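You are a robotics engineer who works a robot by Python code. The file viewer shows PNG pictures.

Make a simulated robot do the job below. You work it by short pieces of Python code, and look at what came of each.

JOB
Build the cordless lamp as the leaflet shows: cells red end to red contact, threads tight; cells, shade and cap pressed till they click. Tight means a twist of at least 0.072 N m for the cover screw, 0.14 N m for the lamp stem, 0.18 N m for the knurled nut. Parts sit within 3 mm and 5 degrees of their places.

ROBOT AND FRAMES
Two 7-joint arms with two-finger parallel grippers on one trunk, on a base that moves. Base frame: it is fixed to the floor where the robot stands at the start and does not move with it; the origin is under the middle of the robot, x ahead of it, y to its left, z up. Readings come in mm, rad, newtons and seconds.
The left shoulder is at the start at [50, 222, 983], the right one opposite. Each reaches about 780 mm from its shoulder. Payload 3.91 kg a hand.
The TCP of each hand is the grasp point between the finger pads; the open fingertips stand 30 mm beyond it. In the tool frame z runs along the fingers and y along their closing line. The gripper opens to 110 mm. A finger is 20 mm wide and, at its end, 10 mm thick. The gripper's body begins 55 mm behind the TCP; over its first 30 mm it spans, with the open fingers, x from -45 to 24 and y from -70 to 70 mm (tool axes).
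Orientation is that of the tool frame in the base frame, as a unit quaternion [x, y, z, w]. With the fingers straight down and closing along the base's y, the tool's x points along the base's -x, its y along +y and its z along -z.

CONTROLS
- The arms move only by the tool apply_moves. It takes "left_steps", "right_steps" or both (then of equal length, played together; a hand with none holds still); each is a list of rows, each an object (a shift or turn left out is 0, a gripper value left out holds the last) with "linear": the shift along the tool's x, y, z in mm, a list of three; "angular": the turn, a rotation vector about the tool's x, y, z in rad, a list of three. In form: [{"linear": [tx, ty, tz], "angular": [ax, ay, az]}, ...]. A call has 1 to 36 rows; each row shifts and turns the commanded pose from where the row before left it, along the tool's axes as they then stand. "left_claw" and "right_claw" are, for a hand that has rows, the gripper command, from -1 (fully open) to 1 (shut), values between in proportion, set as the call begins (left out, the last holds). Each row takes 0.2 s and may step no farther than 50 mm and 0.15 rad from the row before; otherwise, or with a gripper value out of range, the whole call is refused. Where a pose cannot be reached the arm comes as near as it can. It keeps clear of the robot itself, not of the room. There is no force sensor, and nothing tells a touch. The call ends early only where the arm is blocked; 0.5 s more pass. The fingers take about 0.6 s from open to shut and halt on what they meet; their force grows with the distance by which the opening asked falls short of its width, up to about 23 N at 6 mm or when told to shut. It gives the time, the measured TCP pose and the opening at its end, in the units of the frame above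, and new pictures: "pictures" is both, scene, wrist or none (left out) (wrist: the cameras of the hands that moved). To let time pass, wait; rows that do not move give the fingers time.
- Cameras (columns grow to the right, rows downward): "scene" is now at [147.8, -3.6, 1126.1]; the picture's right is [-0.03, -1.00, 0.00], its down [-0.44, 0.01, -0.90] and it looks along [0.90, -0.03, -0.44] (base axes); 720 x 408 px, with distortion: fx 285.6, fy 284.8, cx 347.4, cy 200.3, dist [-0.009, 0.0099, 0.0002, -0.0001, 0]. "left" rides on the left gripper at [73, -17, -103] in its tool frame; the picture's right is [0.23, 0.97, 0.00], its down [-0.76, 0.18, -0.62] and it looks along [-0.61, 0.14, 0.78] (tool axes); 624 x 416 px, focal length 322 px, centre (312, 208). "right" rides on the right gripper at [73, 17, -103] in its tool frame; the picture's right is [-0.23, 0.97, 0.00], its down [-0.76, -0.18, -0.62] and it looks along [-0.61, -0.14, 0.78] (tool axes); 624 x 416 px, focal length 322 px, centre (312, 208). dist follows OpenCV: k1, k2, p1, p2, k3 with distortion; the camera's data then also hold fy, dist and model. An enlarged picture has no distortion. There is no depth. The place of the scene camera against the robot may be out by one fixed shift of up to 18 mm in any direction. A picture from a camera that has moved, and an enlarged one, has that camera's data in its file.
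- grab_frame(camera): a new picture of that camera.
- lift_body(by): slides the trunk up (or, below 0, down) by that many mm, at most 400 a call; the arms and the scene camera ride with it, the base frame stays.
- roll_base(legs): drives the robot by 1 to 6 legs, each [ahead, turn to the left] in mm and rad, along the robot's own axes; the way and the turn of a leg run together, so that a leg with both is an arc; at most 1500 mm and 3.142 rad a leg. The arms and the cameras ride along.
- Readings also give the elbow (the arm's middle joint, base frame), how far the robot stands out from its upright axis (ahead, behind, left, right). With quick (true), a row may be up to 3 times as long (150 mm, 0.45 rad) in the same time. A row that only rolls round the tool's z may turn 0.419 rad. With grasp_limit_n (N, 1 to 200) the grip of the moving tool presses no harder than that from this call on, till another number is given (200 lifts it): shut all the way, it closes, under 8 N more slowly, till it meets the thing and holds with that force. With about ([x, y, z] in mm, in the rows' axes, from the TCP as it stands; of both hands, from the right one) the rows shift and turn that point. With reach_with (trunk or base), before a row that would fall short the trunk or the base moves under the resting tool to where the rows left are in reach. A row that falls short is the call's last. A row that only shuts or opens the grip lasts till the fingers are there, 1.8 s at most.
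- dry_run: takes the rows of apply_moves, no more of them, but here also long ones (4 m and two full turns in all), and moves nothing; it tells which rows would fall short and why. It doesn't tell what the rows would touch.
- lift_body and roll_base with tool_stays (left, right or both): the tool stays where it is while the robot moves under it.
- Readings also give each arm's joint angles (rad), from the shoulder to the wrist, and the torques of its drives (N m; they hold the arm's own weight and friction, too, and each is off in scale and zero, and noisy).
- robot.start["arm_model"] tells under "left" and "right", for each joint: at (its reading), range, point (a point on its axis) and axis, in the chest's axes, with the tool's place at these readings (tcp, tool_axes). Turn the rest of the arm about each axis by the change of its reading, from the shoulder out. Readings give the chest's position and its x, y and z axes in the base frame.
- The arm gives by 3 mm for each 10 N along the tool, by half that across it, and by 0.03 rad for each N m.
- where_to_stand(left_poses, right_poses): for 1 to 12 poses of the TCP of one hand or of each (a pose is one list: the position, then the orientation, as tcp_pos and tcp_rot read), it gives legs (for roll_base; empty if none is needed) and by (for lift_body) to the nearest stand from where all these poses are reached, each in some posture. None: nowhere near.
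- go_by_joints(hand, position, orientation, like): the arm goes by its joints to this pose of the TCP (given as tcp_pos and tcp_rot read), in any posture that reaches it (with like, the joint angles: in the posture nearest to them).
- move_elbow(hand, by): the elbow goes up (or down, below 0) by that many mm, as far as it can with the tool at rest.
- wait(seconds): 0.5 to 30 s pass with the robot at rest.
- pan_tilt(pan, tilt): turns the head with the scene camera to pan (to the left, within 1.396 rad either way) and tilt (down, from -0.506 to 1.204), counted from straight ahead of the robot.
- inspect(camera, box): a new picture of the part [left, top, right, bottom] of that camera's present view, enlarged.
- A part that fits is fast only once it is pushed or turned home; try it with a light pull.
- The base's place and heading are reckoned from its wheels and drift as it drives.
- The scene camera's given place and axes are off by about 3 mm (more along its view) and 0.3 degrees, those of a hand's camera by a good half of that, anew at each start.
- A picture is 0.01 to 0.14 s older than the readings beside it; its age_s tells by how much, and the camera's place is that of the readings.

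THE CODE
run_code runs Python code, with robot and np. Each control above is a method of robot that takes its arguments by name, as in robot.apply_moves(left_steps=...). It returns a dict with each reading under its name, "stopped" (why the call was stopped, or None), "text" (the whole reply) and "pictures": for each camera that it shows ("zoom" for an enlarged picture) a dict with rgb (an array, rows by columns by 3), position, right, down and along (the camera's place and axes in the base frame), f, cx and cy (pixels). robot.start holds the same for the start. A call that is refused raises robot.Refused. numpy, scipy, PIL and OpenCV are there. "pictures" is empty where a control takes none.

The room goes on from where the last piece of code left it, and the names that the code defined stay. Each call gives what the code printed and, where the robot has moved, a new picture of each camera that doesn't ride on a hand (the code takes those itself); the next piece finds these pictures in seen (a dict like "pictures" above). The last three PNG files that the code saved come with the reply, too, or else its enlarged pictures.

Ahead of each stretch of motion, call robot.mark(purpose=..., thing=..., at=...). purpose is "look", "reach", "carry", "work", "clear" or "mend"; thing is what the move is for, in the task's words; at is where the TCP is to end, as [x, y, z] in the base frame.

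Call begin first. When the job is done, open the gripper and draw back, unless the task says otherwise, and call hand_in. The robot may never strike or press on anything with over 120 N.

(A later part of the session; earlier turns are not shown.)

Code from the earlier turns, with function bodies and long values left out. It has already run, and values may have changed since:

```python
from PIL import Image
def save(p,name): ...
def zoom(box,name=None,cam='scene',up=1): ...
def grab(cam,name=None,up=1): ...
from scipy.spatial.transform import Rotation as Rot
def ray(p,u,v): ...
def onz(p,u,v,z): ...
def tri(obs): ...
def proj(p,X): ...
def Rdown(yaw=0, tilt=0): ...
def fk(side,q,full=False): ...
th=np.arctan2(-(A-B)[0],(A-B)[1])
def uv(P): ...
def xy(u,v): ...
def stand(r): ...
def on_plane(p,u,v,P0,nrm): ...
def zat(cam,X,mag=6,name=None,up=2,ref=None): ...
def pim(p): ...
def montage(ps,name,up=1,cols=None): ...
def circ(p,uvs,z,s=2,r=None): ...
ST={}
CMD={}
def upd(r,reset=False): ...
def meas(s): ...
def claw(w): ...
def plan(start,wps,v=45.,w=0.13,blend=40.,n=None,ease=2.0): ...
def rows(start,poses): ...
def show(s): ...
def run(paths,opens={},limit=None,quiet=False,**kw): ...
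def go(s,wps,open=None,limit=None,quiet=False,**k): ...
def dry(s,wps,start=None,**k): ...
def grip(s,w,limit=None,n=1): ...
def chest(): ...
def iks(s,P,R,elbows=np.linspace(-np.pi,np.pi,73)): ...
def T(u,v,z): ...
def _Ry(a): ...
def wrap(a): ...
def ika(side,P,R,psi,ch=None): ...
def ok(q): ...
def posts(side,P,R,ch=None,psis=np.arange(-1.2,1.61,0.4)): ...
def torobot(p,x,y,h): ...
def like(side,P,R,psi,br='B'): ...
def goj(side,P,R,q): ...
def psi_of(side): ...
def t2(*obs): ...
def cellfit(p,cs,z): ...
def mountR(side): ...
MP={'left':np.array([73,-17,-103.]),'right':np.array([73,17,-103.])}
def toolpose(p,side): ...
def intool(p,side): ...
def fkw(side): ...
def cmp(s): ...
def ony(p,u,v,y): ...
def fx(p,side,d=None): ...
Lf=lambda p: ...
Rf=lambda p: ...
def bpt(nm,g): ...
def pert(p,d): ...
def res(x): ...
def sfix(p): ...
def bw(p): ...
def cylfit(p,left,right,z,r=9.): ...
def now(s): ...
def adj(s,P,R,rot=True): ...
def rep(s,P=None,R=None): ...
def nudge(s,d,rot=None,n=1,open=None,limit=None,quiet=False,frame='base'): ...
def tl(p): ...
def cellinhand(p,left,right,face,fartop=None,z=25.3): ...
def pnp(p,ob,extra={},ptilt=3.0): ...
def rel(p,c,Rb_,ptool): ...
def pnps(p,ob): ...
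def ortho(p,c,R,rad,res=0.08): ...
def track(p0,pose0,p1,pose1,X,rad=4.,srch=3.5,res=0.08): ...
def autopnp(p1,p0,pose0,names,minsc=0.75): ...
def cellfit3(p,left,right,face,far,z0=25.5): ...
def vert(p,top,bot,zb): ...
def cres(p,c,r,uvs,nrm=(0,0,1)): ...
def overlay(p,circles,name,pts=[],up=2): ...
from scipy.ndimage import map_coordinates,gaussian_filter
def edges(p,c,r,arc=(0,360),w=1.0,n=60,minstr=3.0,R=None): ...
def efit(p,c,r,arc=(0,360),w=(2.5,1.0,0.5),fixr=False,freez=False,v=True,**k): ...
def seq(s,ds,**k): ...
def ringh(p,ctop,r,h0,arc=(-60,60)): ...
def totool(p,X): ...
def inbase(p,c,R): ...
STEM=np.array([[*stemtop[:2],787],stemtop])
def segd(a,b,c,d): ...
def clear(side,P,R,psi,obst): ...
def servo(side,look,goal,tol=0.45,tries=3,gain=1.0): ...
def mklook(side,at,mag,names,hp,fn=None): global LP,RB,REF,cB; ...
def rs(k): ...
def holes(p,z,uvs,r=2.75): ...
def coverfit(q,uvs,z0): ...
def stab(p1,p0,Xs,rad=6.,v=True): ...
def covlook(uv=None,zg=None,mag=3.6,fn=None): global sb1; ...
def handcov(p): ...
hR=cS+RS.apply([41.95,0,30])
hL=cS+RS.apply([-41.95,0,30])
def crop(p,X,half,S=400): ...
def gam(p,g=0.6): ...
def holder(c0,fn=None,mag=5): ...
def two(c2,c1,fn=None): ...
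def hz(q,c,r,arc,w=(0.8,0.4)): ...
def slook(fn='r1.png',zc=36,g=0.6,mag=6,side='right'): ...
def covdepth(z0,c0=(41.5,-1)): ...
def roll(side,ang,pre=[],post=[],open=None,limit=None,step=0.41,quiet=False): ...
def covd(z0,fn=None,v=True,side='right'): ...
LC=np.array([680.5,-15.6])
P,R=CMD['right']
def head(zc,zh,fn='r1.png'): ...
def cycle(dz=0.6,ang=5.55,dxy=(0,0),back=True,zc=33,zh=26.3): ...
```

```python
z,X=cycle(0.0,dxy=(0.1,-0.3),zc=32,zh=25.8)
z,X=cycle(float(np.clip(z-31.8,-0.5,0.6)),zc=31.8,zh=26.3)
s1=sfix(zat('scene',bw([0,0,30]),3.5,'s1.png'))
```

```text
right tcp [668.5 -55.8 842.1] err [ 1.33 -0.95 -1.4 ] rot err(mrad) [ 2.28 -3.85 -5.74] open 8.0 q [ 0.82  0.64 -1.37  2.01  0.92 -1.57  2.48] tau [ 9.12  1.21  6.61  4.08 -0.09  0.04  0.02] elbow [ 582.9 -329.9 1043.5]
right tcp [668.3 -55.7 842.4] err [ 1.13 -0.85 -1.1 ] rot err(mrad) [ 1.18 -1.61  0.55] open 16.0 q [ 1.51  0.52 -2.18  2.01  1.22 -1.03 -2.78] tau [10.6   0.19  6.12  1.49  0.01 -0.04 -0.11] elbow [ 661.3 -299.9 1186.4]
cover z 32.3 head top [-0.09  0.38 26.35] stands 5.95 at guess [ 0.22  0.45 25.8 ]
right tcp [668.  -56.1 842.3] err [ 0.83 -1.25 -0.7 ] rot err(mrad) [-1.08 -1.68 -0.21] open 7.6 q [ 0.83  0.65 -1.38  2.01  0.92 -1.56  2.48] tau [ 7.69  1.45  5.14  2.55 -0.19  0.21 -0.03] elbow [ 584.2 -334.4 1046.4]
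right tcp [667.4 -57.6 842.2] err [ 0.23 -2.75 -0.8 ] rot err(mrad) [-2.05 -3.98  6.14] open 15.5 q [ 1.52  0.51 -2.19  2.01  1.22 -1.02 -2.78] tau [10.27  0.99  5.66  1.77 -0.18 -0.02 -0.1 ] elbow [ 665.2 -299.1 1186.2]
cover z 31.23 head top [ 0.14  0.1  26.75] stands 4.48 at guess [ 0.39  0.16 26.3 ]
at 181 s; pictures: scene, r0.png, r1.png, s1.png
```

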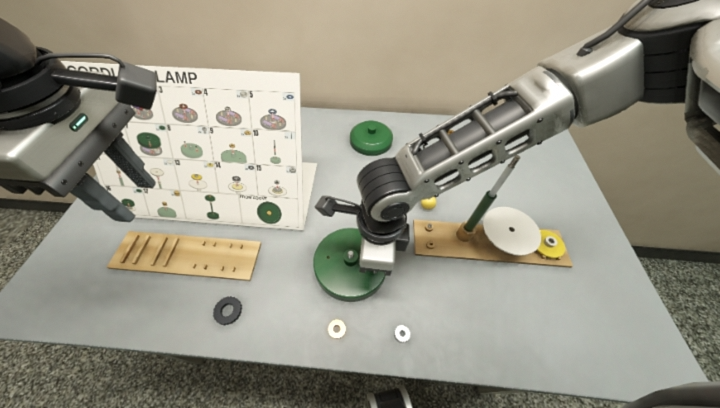

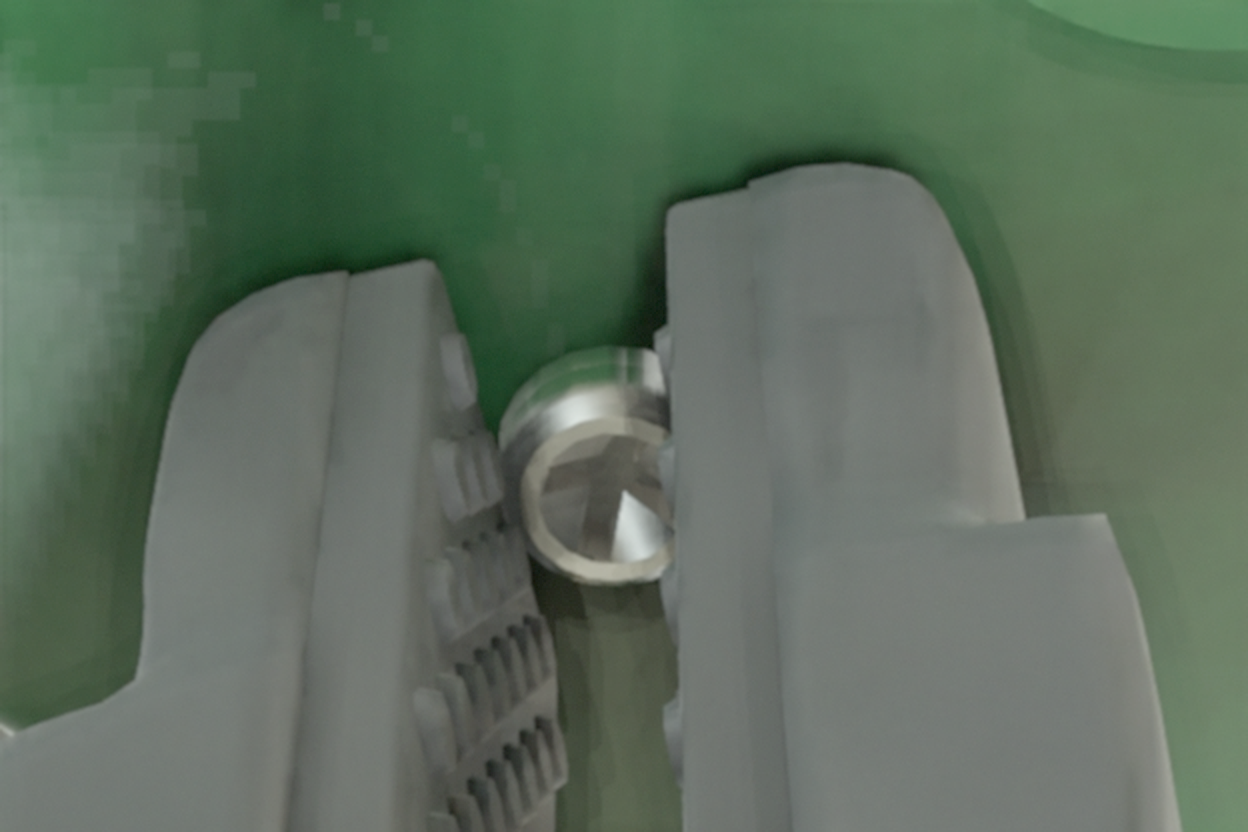

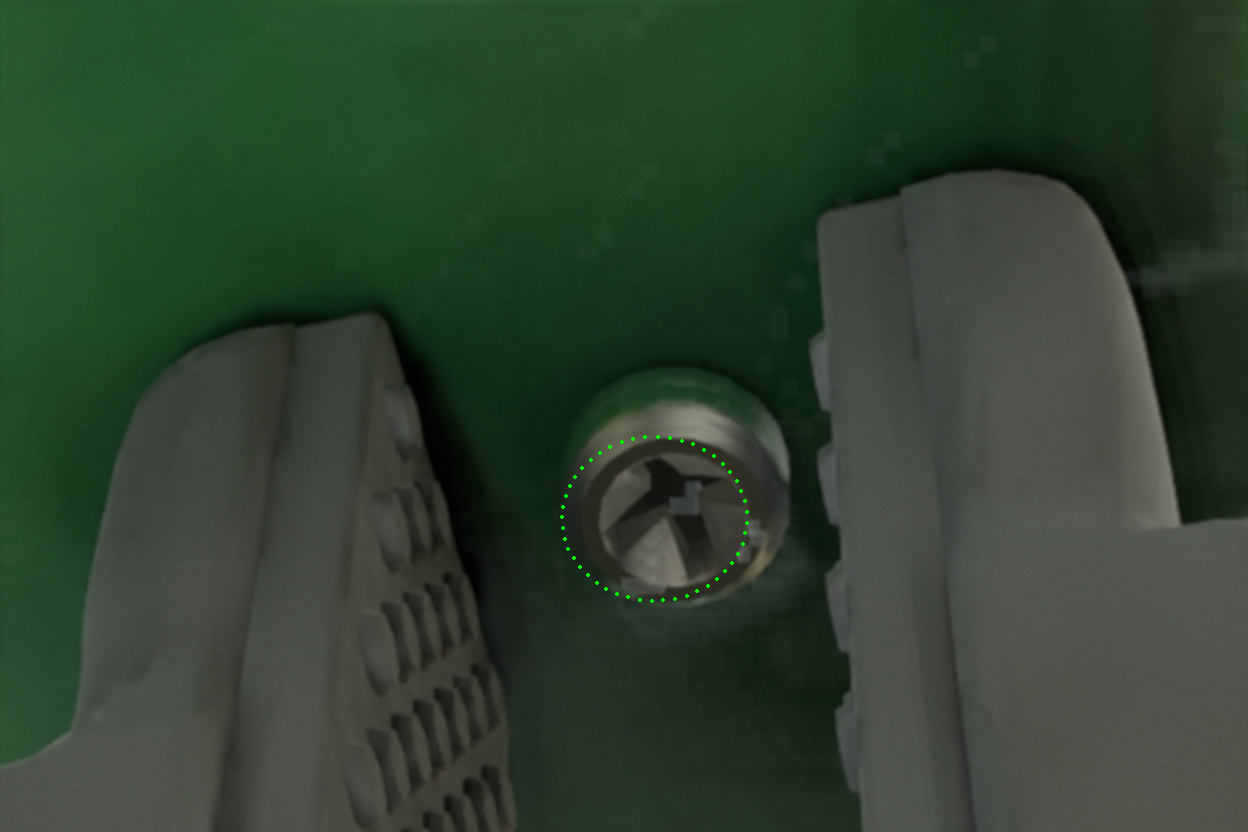

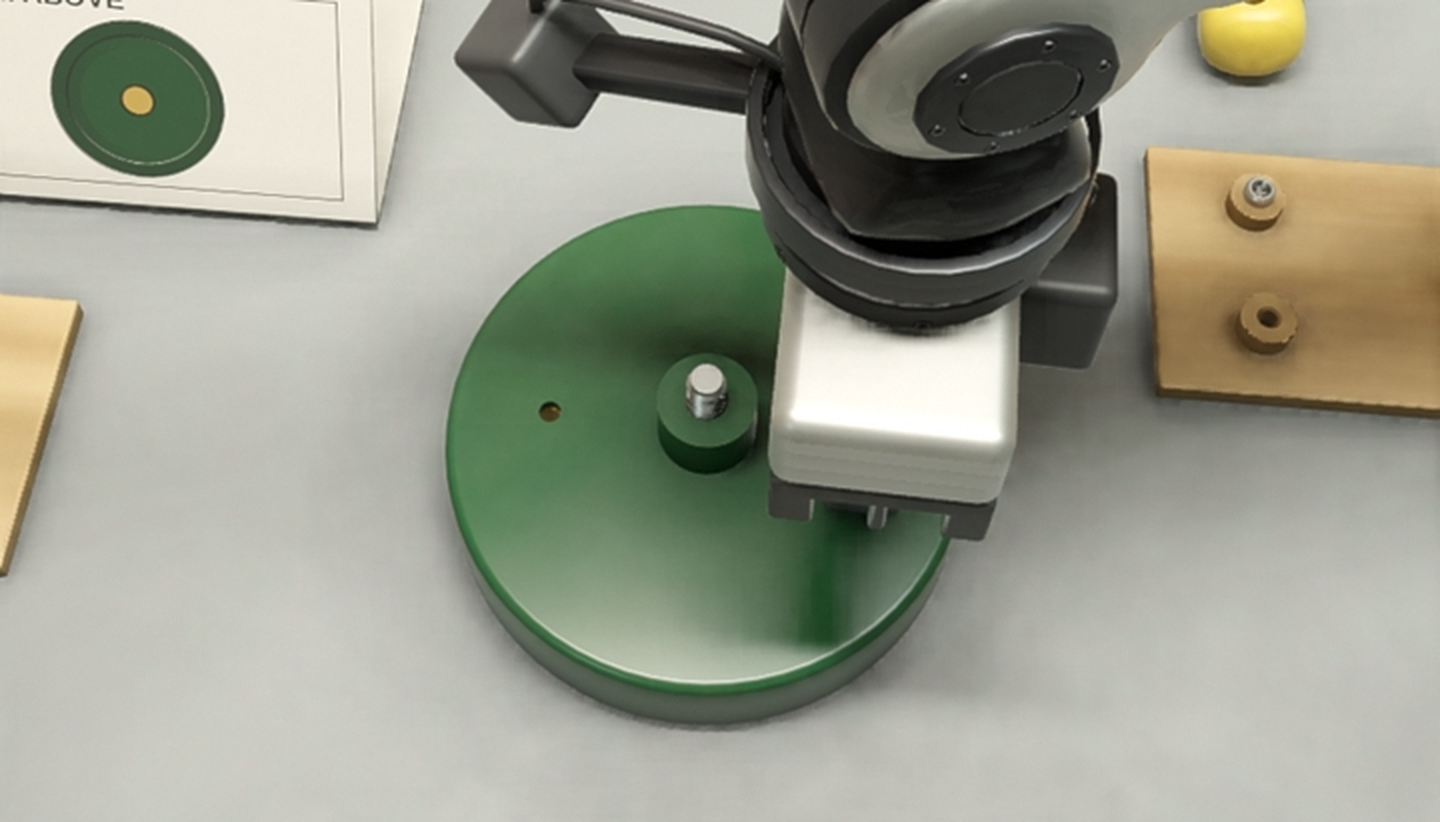

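```python
def head2(zc,zh,fn='r1.png',c0=(0,0.3)):
    zs_=[]
    for k in range(3):
        zr,zb,rim,st,bo=covd(zc,v=False);zs_+=[zr,zb];zc=np.mean(zs_)
    zr,zb,rim,st,bo=covd(zc,v=False)
    q=slook(None);img=gaussian_filter(np.asarray(q['rgb']).astype(float),(0.8,0.8,0))
    a=np.linspace(0,2*np.pi,48,endpoint=False);e=np.c_[np.cos(a),np.sin(a),0*a]
    def sc(c):
        s=0
        for r in (2.93,3.58):
            U0=proj(q,c+e*(r-0.1))-0.5;U1=proj(q,c+e*(r+0.1))-0.5
            g=np.stack([map_coordinates(img[...,k],[U1[:,1],U1[:,0]],order=1)-map_coordinates(img[...,k],[U0[:,1],U0[:,0]],order=1) for k in range(3)],1)
            s+=np.sqrt(np.linalg.norm(g,axis=1)).sum()
        return s
    best=max(((sc(np.array([x,y,zh])),x,y) for x in c0[0]+np.arange(-1.8,1.81,0.15) for y in c0[1]+np.arange(-1.8,1.81,0.15)))
    best=max(((sc(np.array([x,y,zh])),x,y) for x in best[1]+np.arange(-.15,.16,0.03) for y in best[2]+np.arange(-.15,.16,0.03)))
    t=np.array([best[1],best[2],zh]);U=proj(q,t);zs=np.linspace(zh-5,zh+5,201);X=[onz(q,*U,a) for a in zs]
    d=np.array([np.linalg.norm((x-st[0])[:2]) for x in X]);i=np.argmin(abs(d-41.95))
    print('cover z',round(zc,2),np.round(zs_,1),'stud',st[0],'head top',X[i],'stands',round(zc-zs[i],2),'at guess',t)
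    if fn: overlay(q,[(t,3.58),(t,2.93),(t+[0,0,4.3],4.5)],fn)
    return zc,X[i]
z,X=head2(31.3,26.5)
```

```text
cover z 31.23 [31.1 31.3 31.1 31.4 31.1 31.3] stud [42.08  0.35  0.43] head top [ 0.14  0.87 26.4 ] stands 4.83 at guess [ 0.09  0.87 26.5 ]
at 181 s; pictures: r1.png
```

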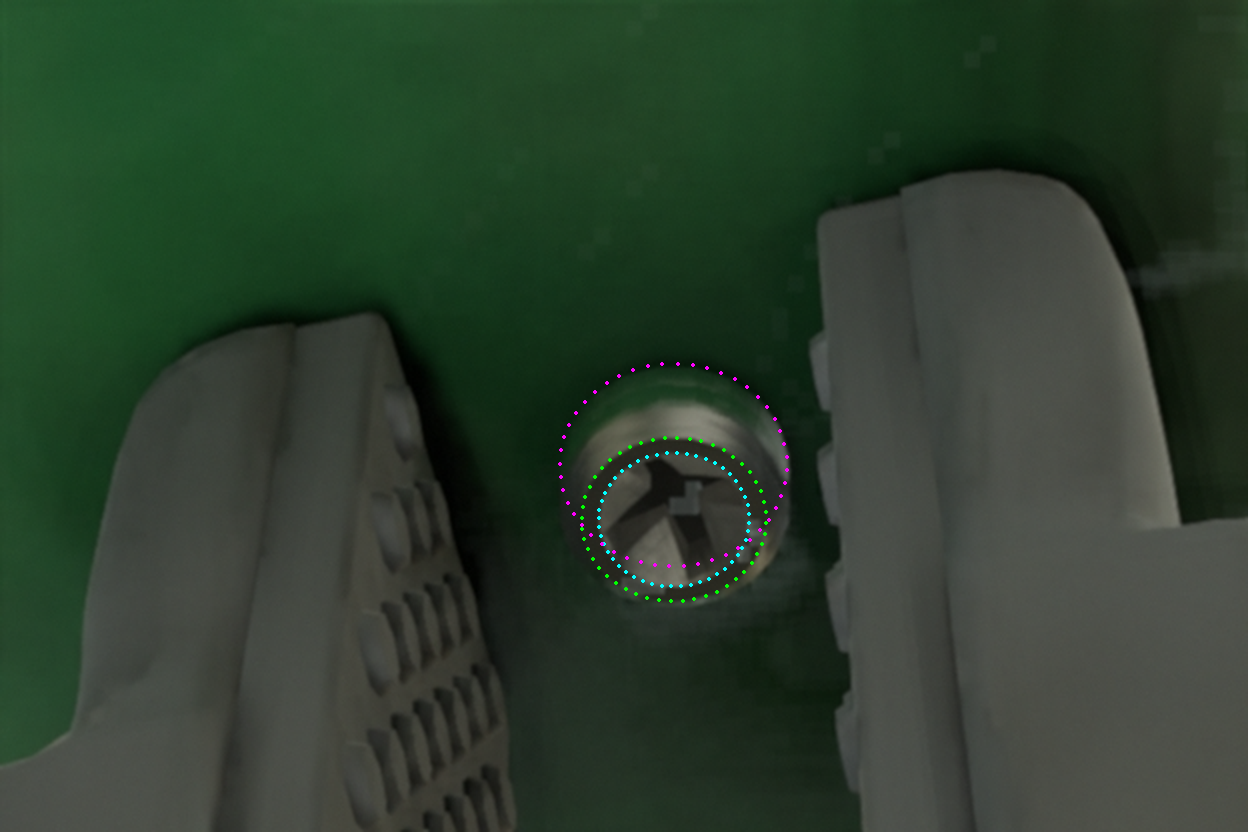

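```python
def capsules(side,P,R):
    f=lambda v:P+R.apply(v);cam=f(MP[side]+[6,0,-8])
    return {'wrist':(f([0,0,-190]),f([0,0,-125]),45),'body':(f([0,-46,-80]),f([0,46,-80]),34),'box':(f([-32,0,-72]),f([-32,0,-110]),20),'cam':(cam,f([40,0,-150]),23),'fing':(f([0,0,-50]),f([0,0,20]),18)}
def gap2(Pl,Rl,Pr,Rr):
    A=capsules('left',Pl,Rl);B=capsules('right',Pr,Rr)
    return min((round(segd(a[0],a[1],b[0],b[1])-a[2]-b[2]),ka,kb) for ka,a in A.items() for kb,b in B.items())
Rhold=Rdown(th+np.radians(-32),np.radians(55))
tip=T(120,183,811.)
Phold=tip-Rhold.apply([10,0,30])
print(Phold,uv(LC),uv(hR),uv(hL))
for hh in (hR,hL):
    print(min(gap2(Phold,Rhold,np.r_[hh[:2],841.],Rdown(a)) for a in np.arange(0,6.28,0.15)))
posts('left',Phold,Rhold)
print(psi_of('left'),ST['left_joint angles'])
wl=[(Phold+[-5,10,60],Rhold),(Phold+[0,0,7],Rhold)]
dry('left',wl,w=0.145)
print('cam',Phold+Rhold.apply(MP['left']))
```

```text
[619.87  27.32 836.4 ] [173.96 167.95] [174.   125.82] [174.46 209.72]
(31, 'box', 'cam')
(7, 'box', 'body')
-1.2 elb [-226.  485.  943.] [-0.03  0.49 -1.05  2.1  -0.12 -0.73  0.41]
-0.8 elb [-149.  536.  973.] [ 0.35  0.6  -1.46  2.1  -0.29 -0.81  0.91] | [ 0.35  0.6  -1.46  2.1   2.85  0.81 -2.24]
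-0.4 elb [ -65.  552. 1019.] [ 0.75  0.56 -1.9   2.1  -0.39 -0.92  1.34] | [ 0.75  0.56 -1.9   2.1   2.75  0.92 -1.8 ]
0.0 elb [  12.  531. 1073.] [ 1.09  0.4  -2.26  2.1  -0.41 -1.06  1.73] | [ 1.09  0.4  -2.26  2.1   2.73  1.06 -1.41]
0.4 elb [  71.  477. 1127.] [ 1.33  0.14 -2.54  2.1  -0.37 -1.2   2.09] | [ 1.33  0.14 -2.54  2.1   2.77  1.2  -1.05]
0.8 elb [ 103.  397. 1172.] 
1.2 elb [ 101.  305. 1202.] 
1.6 elb [  67.  215. 1211.] 
(np.float64(0.2), np.float64(2.3)) [1.911, 0.885, -1.838, 2.103, -1.384, 1.461, -0.693]
19 left hand would fall short: row 13, 14, 15, 16, 17, 18 (row 13: joint 4, 5 at its end (1 is at the shoulder); short by 15.0 mm and 0.122 rad; another posture of the arm reaches the last pose; with reach_with the robot looks for a place from which the rows are in reach)
cam [522.19 109.08 835.68]
at 181 s; pictures: scene
```

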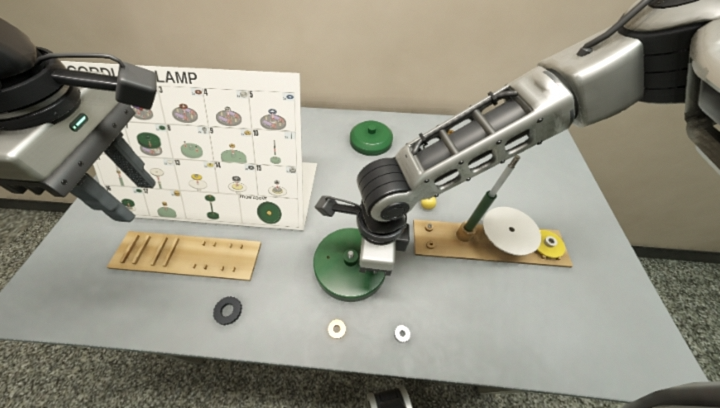

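```python
def fk(side,q):
    m=robot.start['arm_model'][side];c,C=chest()
    pts=[np.array(p,float) for p in m['point']];ax=[np.array(a,float) for a in m['axis']];tcp=np.array(m['tcp'],float);Rt=np.array(m['tool_axes'],float).T
    for i in range(7):
        Q=Rot.from_rotvec(ax[i]/np.linalg.norm(ax[i])*(q[i]-m['at'][i]))
        for j in range(i+1,7): pts[j]=pts[i]+Q.apply(pts[j]-pts[i]);ax[j]=Q.apply(ax[j])
        tcp=pts[i]+Q.apply(tcp-pts[i]);Rt=Q.as_matrix()@Rt
    return c+C@tcp,Rot.from_matrix(C@Rt),c+C@pts[3]
q0=np.array(ST['left_joint angles']);print(fk('left',q0)[0],meas('left')[0])
Ppre=Phold+Rhold.apply([0,0,-25])+[0,0,45]
q1=like('left',Ppre,Rhold,0.1);print(q1)
for t in np.linspace(0,1,11):
    P,R,e=fk('left',q0+(q1-q0)*t);print(round(t,1),uv(P),round(P[2]),'tip',uv(P+R.apply([0,0,30])),'cam z',round((P+R.apply(MP['left']))[2]),gap2(P,R,*CMD['right']))
```

```text
[ 703.59  239.34 1059.68] [ 705.8  239.3 1059.8]
[ 1.27  0.41 -2.32  2.34 -0.32 -1.19  1.74]
0.0 [127.65 419.71] 1060 tip [127.64 419.61] cam z 1163 (188, 'cam', 'wrist')
0.1 [119.5  355.45] 1031 tip [118.42 347.71] cam z 1147 (131, 'fing', 'cam')
0.2 [108.06 295.65] 1015 tip [106.12 280.95] cam z 1129 (84, 'fing', 'cam')
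0.3 [ 98.63 244.17] 1009 tip [ 96.82 223.78] cam z 1105 (57, 'fing', 'cam')
0.4 [ 94.52 203.6 ] 1008 tip [ 94.3  179.17] cam z 1073 (35, 'fing', 'wrist')
0.5 [ 96.39 175.24] 1006 tip [ 99.26 148.59] cam z 1035 (17, 'fing', 'wrist')
0.6 [102.24 159.32] 998 tip [109.31 132.3 ] cam z 995 (3, 'fing', 'wrist')
0.7 [108.18 155.35] 981 tip [119.86 129.7 ] cam z 958 (-6, 'fing', 'wrist')
0.8 [109.7  162.36] 956 tip [125.61 139.65] cam z 929 (-20, 'fing', 'body')
0.9 [103.09 179.07] 926 tip [122.17 160.66] cam z 908 (-12, 'fing', 'body')
1.0 [ 86.53 203.92] 896 tip [107.37 190.89] cam z 895 (29, 'fing', 'body')
at 181 s; pictures: none, as the robot has not moved
```

```python
def jpath(side,q0,q1,other,v=False):
    out=[]
    for t in np.linspace(0,1,21):
        P,R,e=fk(side,q0+(q1-q0)*t);g=gap2(P,R,*other) if side=='left' else gap2(*other,P,R)
        out.append((g[0],*uv(P+R.apply([0,0,30])),(P+R.apply([0,0,30]))[2]))
        if v and round(t*20)%2==0: print(round(t,2),np.round(out[-1]))
    out=np.array(out);return out[:,0].min(),out[:,1].max(),out[:,2].min(),out[:,3].min()
for (u,v,z,hd,ti,psi) in [(100,330,940,-20,45,0.1),(100,350,960,-20,40,0.1),(90,300,900,-25,50,0.1),(90,320,900,-25,50,0.0),(110,380,980,-10,35,0.1),(90,330,910,-32,55,0.0)]:
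    P=T(u,v,z);R=Rdown(th+np.radians(hd),np.radians(ti));q1=like('left',P,R,psi);print((u,v,z,hd,ti,psi),q1,np.round(jpath('left',q0,q1,CMD['right'])))
```

```text
(100, 330, 940, -20, 45, 0.1) [ 1.29  0.99 -2.03  2.52  0.11 -1.    1.34] [ 34. 164. 199. 919.]
(100, 350, 960, -20, 40, 0.1) [ 1.37  1.08 -1.95  2.55  0.4  -0.99  1.17] [ 55. 177. 206. 937.]
(90, 300, 900, -25, 50, 0.1) [ 1.17  0.89 -2.14  2.43 -0.23 -0.96  1.48] [ 17. 144. 195. 881.]
(90, 320, 900, -25, 50, 0.0) [ 0.92  1.04 -1.86  2.42 -0.16 -0.84  1.25] [ 27. 151. 206. 881.]
(110, 380, 980, -10, 35, 0.1) [ 1.49  1.09 -1.89  2.54  0.65 -1.11  1.21] [ 71. 204. 209. 955.]
(90, 330, 910, -32, 55, 0.0) [ 0.65  1.17 -1.54  2.4  -0.1  -0.56  1.02] [ 46. 144. 218. 893.]
at 181 s; pictures: none, as the robot has not moved
```

```python
Pp=T(92,335,895);q1=like('left',Pp,Rhold,-0.15);print(q1,np.round(jpath('left',q0,q1,CMD['right'])))
robot.mark(purpose='reach',thing='lamp base (to steady it)',at=[float(x) for x in Phold])
r=goj('left',Pp,Rhold,q1)
wl=[(Phold+[-3,12,30],Rhold),(Phold+[0,0,7],Rhold)]
dry('left',wl)
```

```text
[ 0.26  1.13 -1.13  2.35  0.07 -0.51  0.72] [ 45. 160. 210. 878.]
left tcp [646.3 167.3 895. ] err [-0.18 -0.04  0.  ] rot err(mrad) [-2.34 -2.5  -0.53] open 37.9 q [ 0.22  1.13 -1.1   2.35  0.08 -0.51  0.7 ] tau [ 3.22  5.68  2.32  4.38 -0.33  0.66  0.06] elbow [ 419.9  532.6 1073.3]
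6 every row is in reach
at 184 s; pictures: scene
```

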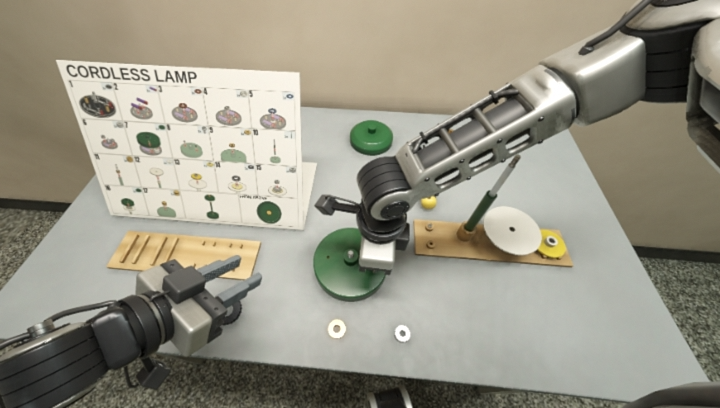

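```python
go('left',wl,open=12,limit=200,v=35)
pl_=Lf(grab('left','l0.png',2))
s1=sfix(zat('scene',bw([0,-30,30]),3.5,'s1.png'))
```

```text
left tcp [618.6  28.  844.1] err [-1.27  0.68  0.7 ] rot err(mrad) [-2.34 -2.5  -0.53] open 11.8 q [ 0.14  0.56 -1.23  2.13 -0.21 -0.79  0.64] tau [ 2.55  0.33  0.78  5.21 -0.37  0.68  0.06] elbow [420.7 415.5 954.3]
at 186 s; pictures: scene, l0.png, s1.png
```

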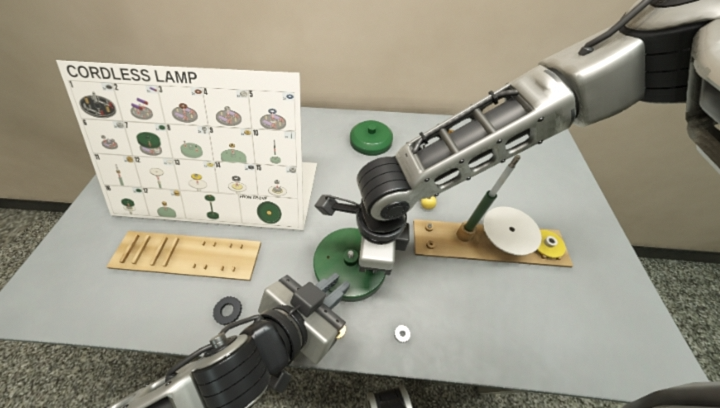

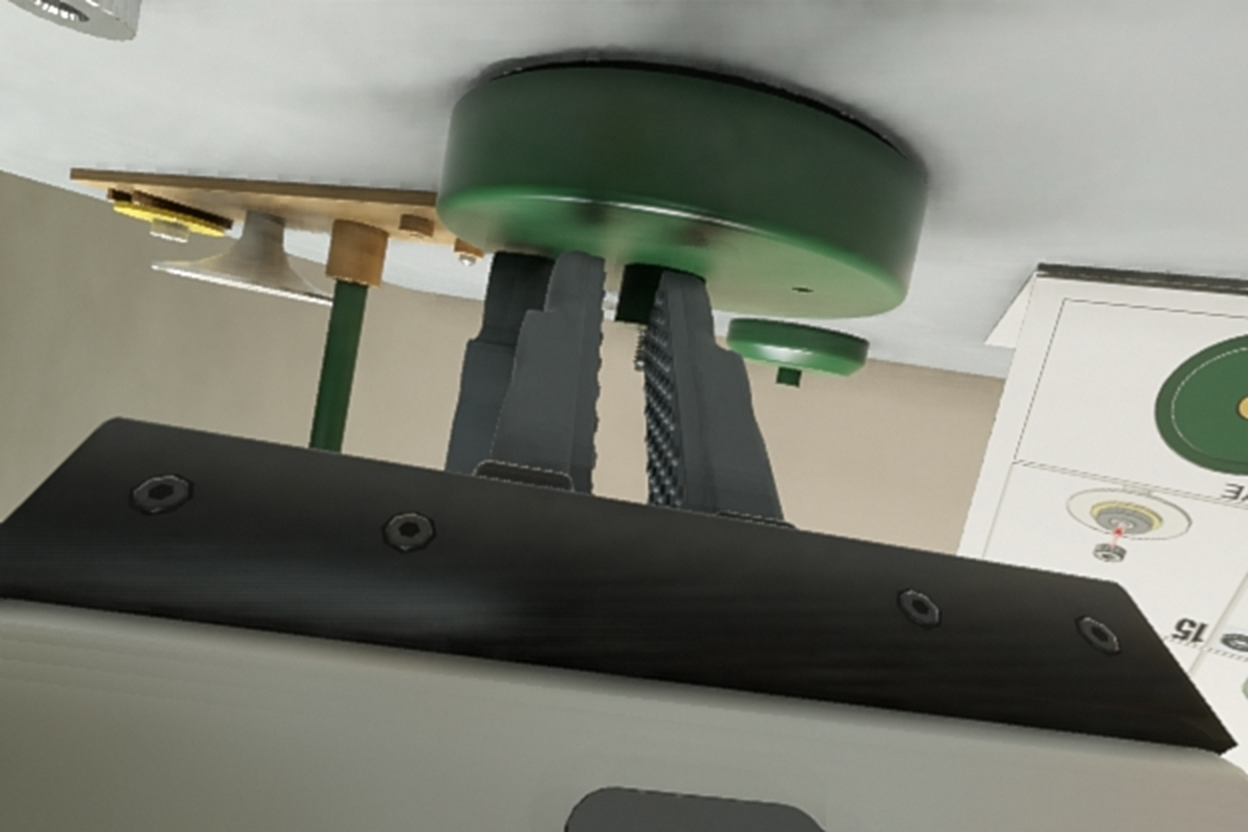

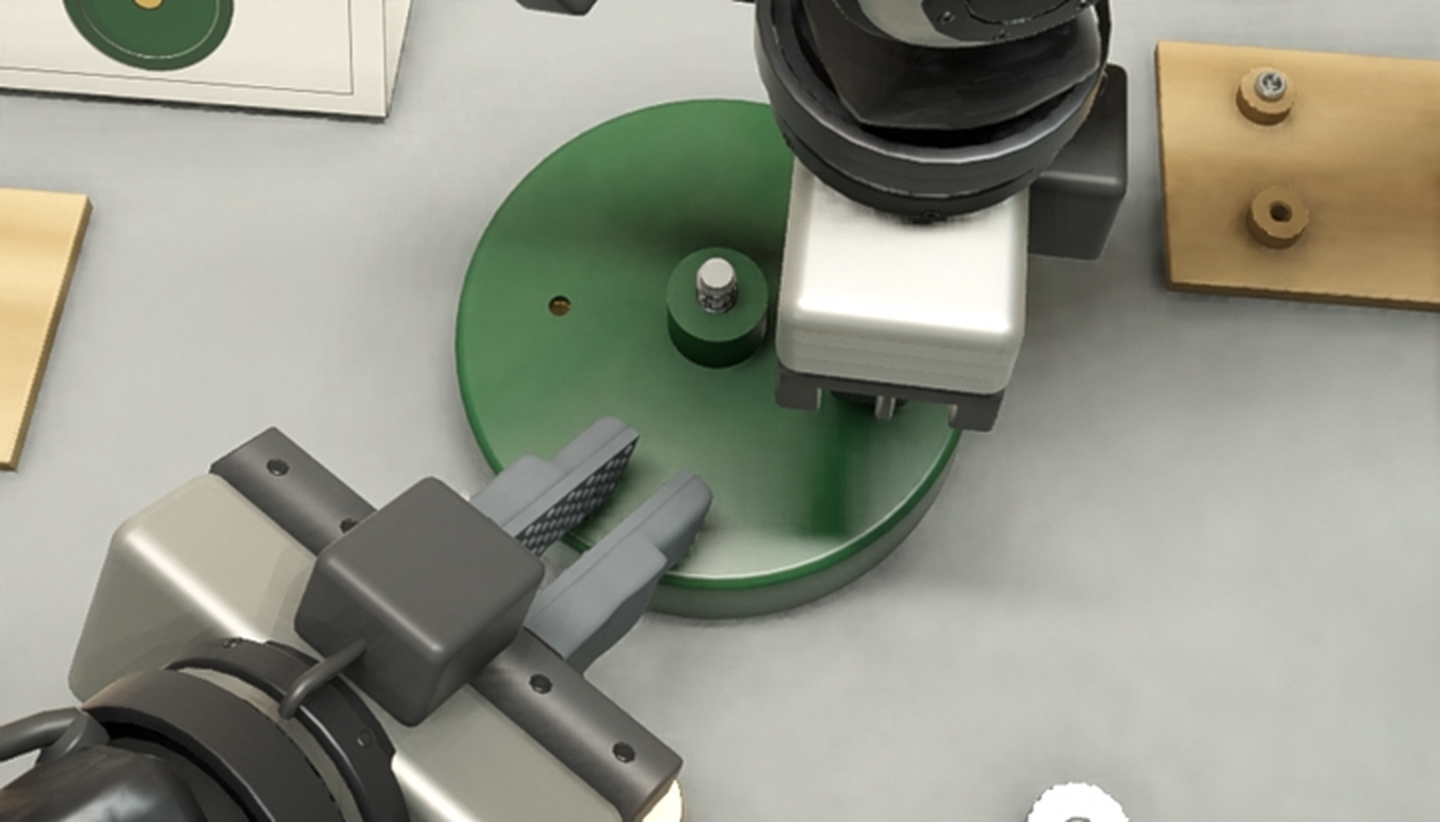

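```python
robot.mark(purpose='work',thing='lamp base (steady it) and cover screw',at=[float(x) for x in Phold])
seq('left',[[0,0,-4],[0.3,-0.2,-8],[0.8,-0.6,-11]])
z,X=head2(31.3,26.5,c0=(0.1,0.8))
l1=Lf(zat('left',hR+[0,0,5],4,'l0.png'))
```

```text
left tcp [620.7  26.8 835. ] err [0.03 0.08 2.6 ] rot err(mrad) [-3.49 -3.   -3.72] open 11.8 q [ 0.13  0.56 -1.23  2.09 -0.22 -0.74  0.65] tau [ 1.93  1.14  0.6   4.36 -0.25  0.37  0.14] elbow [420.  413.9 951.3]
cover z 29.9 [32.4 19.8 32.4 30.9 32.4 31.5] stud [42.29 -0.06 -0.9 ] head top [ 0.34  0.51 25.95] stands 3.95 at guess [ 0.04  0.44 26.5 ]
at 187 s; pictures: scene, r1.png, l0.png
```

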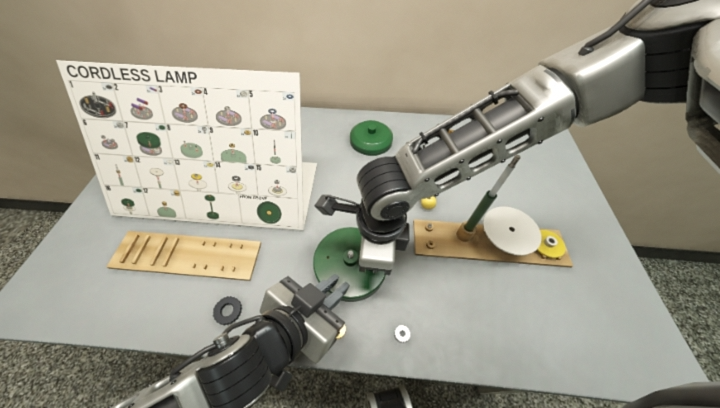

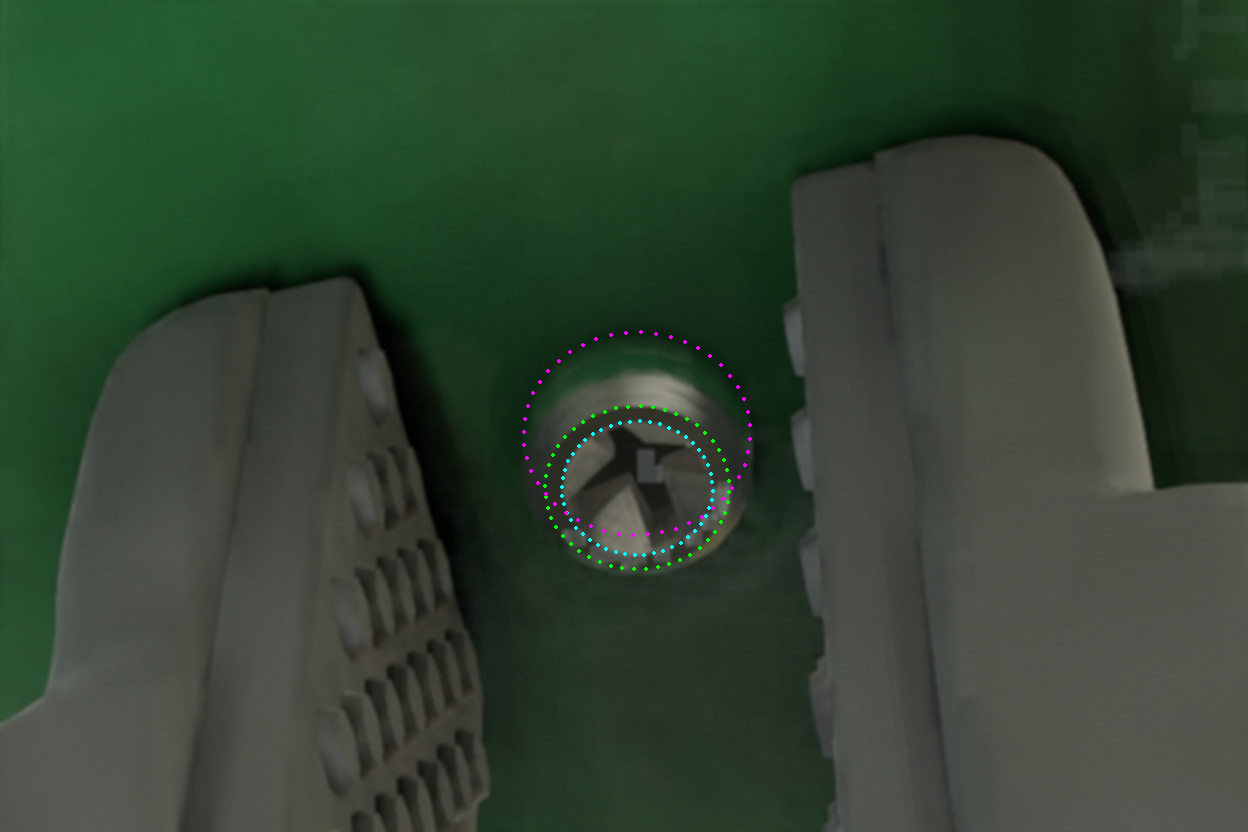

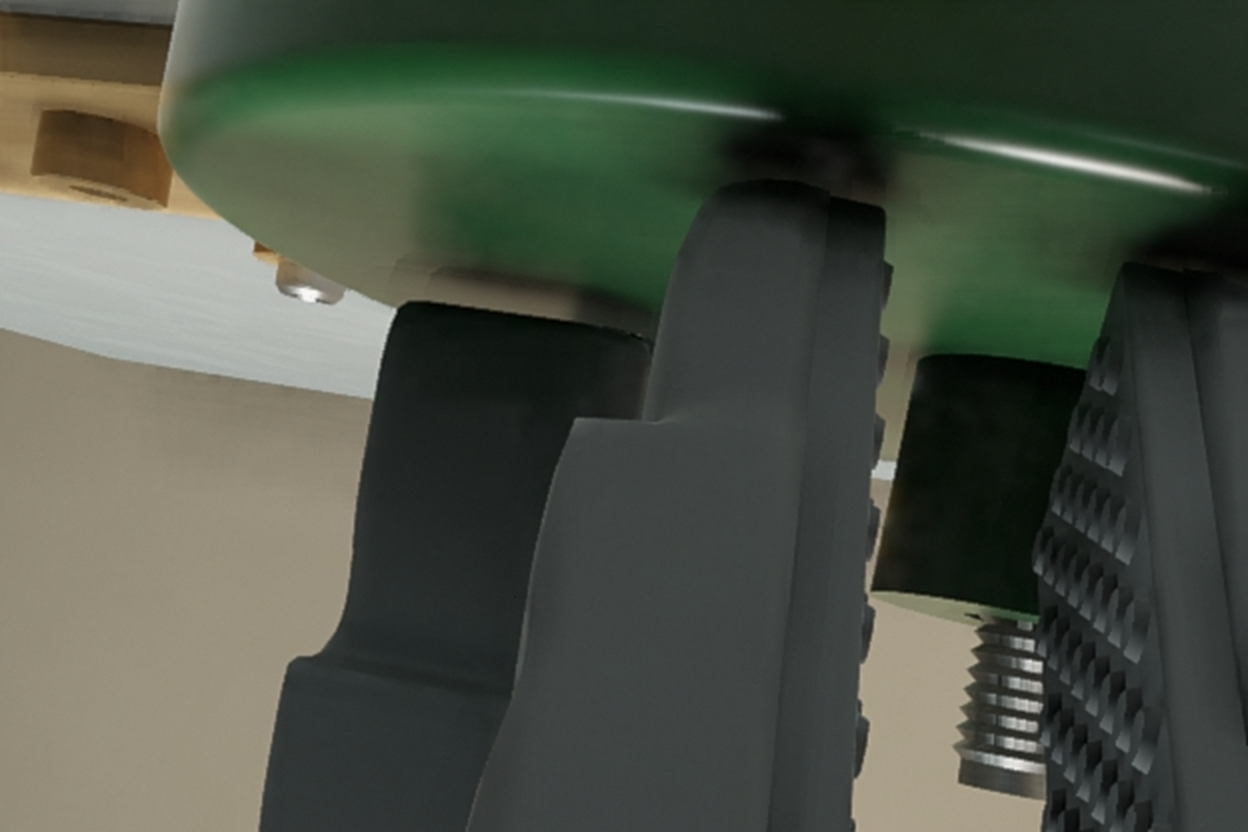

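```python
seq('left',[[0.2,-0.2,-2],[0.6,-0.5,-4]])
l1=Lf(zat('left',hR+[0,0,5],4,'l0.png'))
zr,zb,rim,st,bo=covd(31.5)
```

```text
left tcp [621.2  25.3 833. ] err [-0.07 -0.92  4.6 ] rot err(mrad) [-10.28 -11.71  -2.51] open 11.8 q [ 0.12  0.56 -1.23  2.09 -0.23 -0.73  0.65] tau [ 0.7   3.21 -0.39  1.96  0.24 -0.65  0.15] elbow [420.7 411.5 952.5]
stud [41.93 -0.11  0.7 ] 3.95 boss [42.76 -0.39 13.5 ] 13.87 rim [41.57  1.46 33.5 ] 68.53 z by boss 24.02 z by rim 32.45
at 188 s; pictures: scene, l0.png
```

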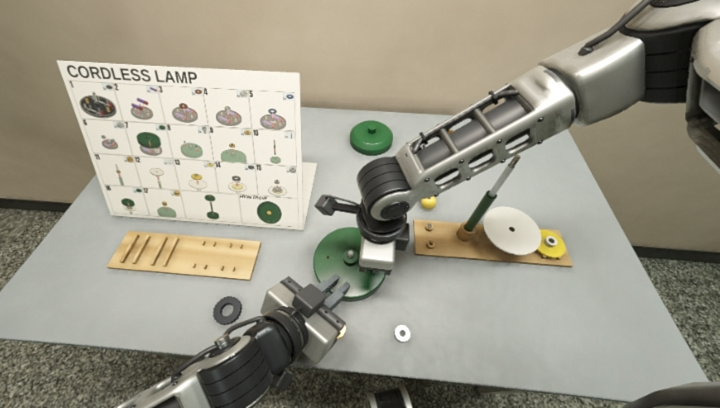

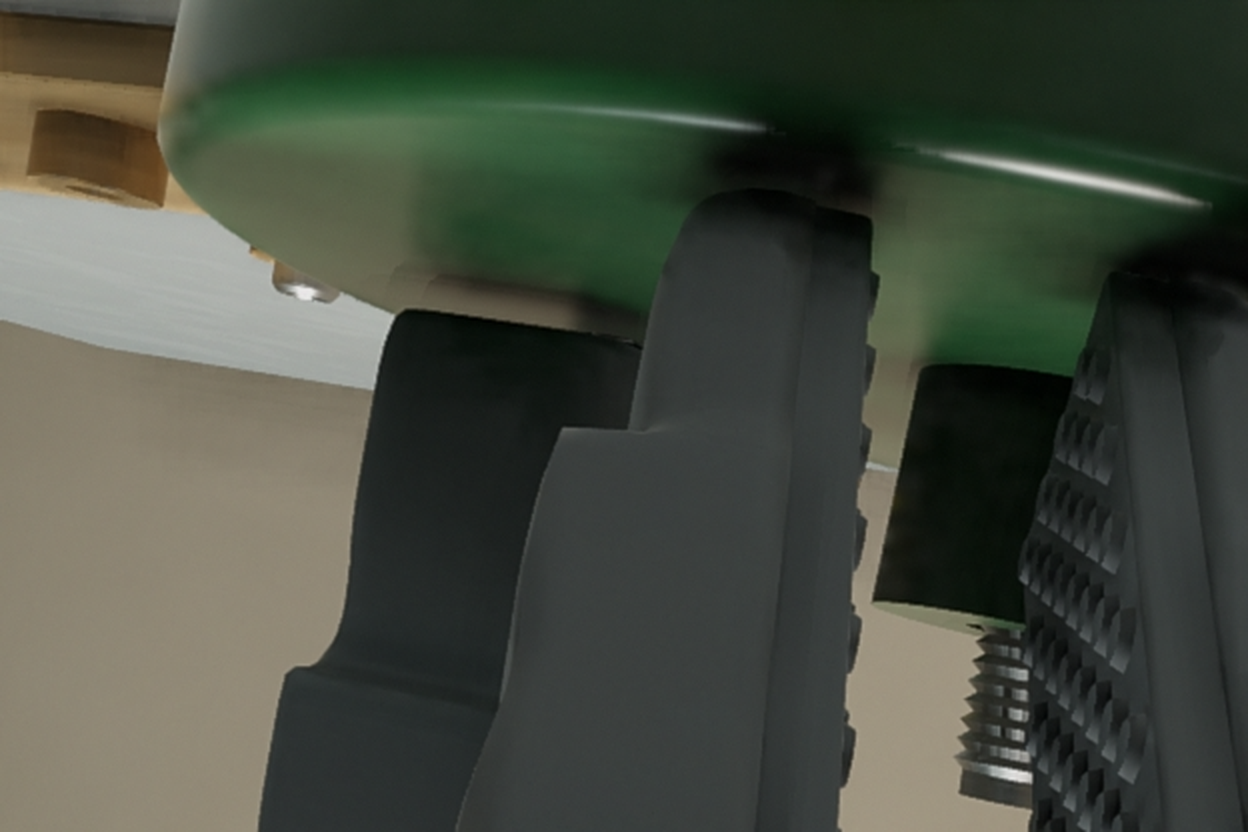

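```python
robot.mark(purpose='work',thing='cover screw',at=[float(hR[0]),float(hR[1]),842.])
cycle(0.2,dxy=(0,0.3),back=False)
l1=Lf(zat('left',hR+[0,0,5],6,'l0.png'))
s1=sfix(zat('scene',bw([0,-30,30]),3.5,'s1.png'))
```

```text
right tcp [667.1 -56.6 841.8] err [-0.36 -1.66 -1.  ] rot err(mrad) [ 0.6  -2.77 -4.06] open 7.8 q [ 0.83  0.65 -1.38  2.01  0.93 -1.56  2.48] tau [ 9.05  1.86  5.95  3.65 -0.23  0.18 -0.1 ] elbow [ 583.7 -331.2 1046.2]
at 192 s; pictures: scene, r0.png, l0.png, s1.png
```

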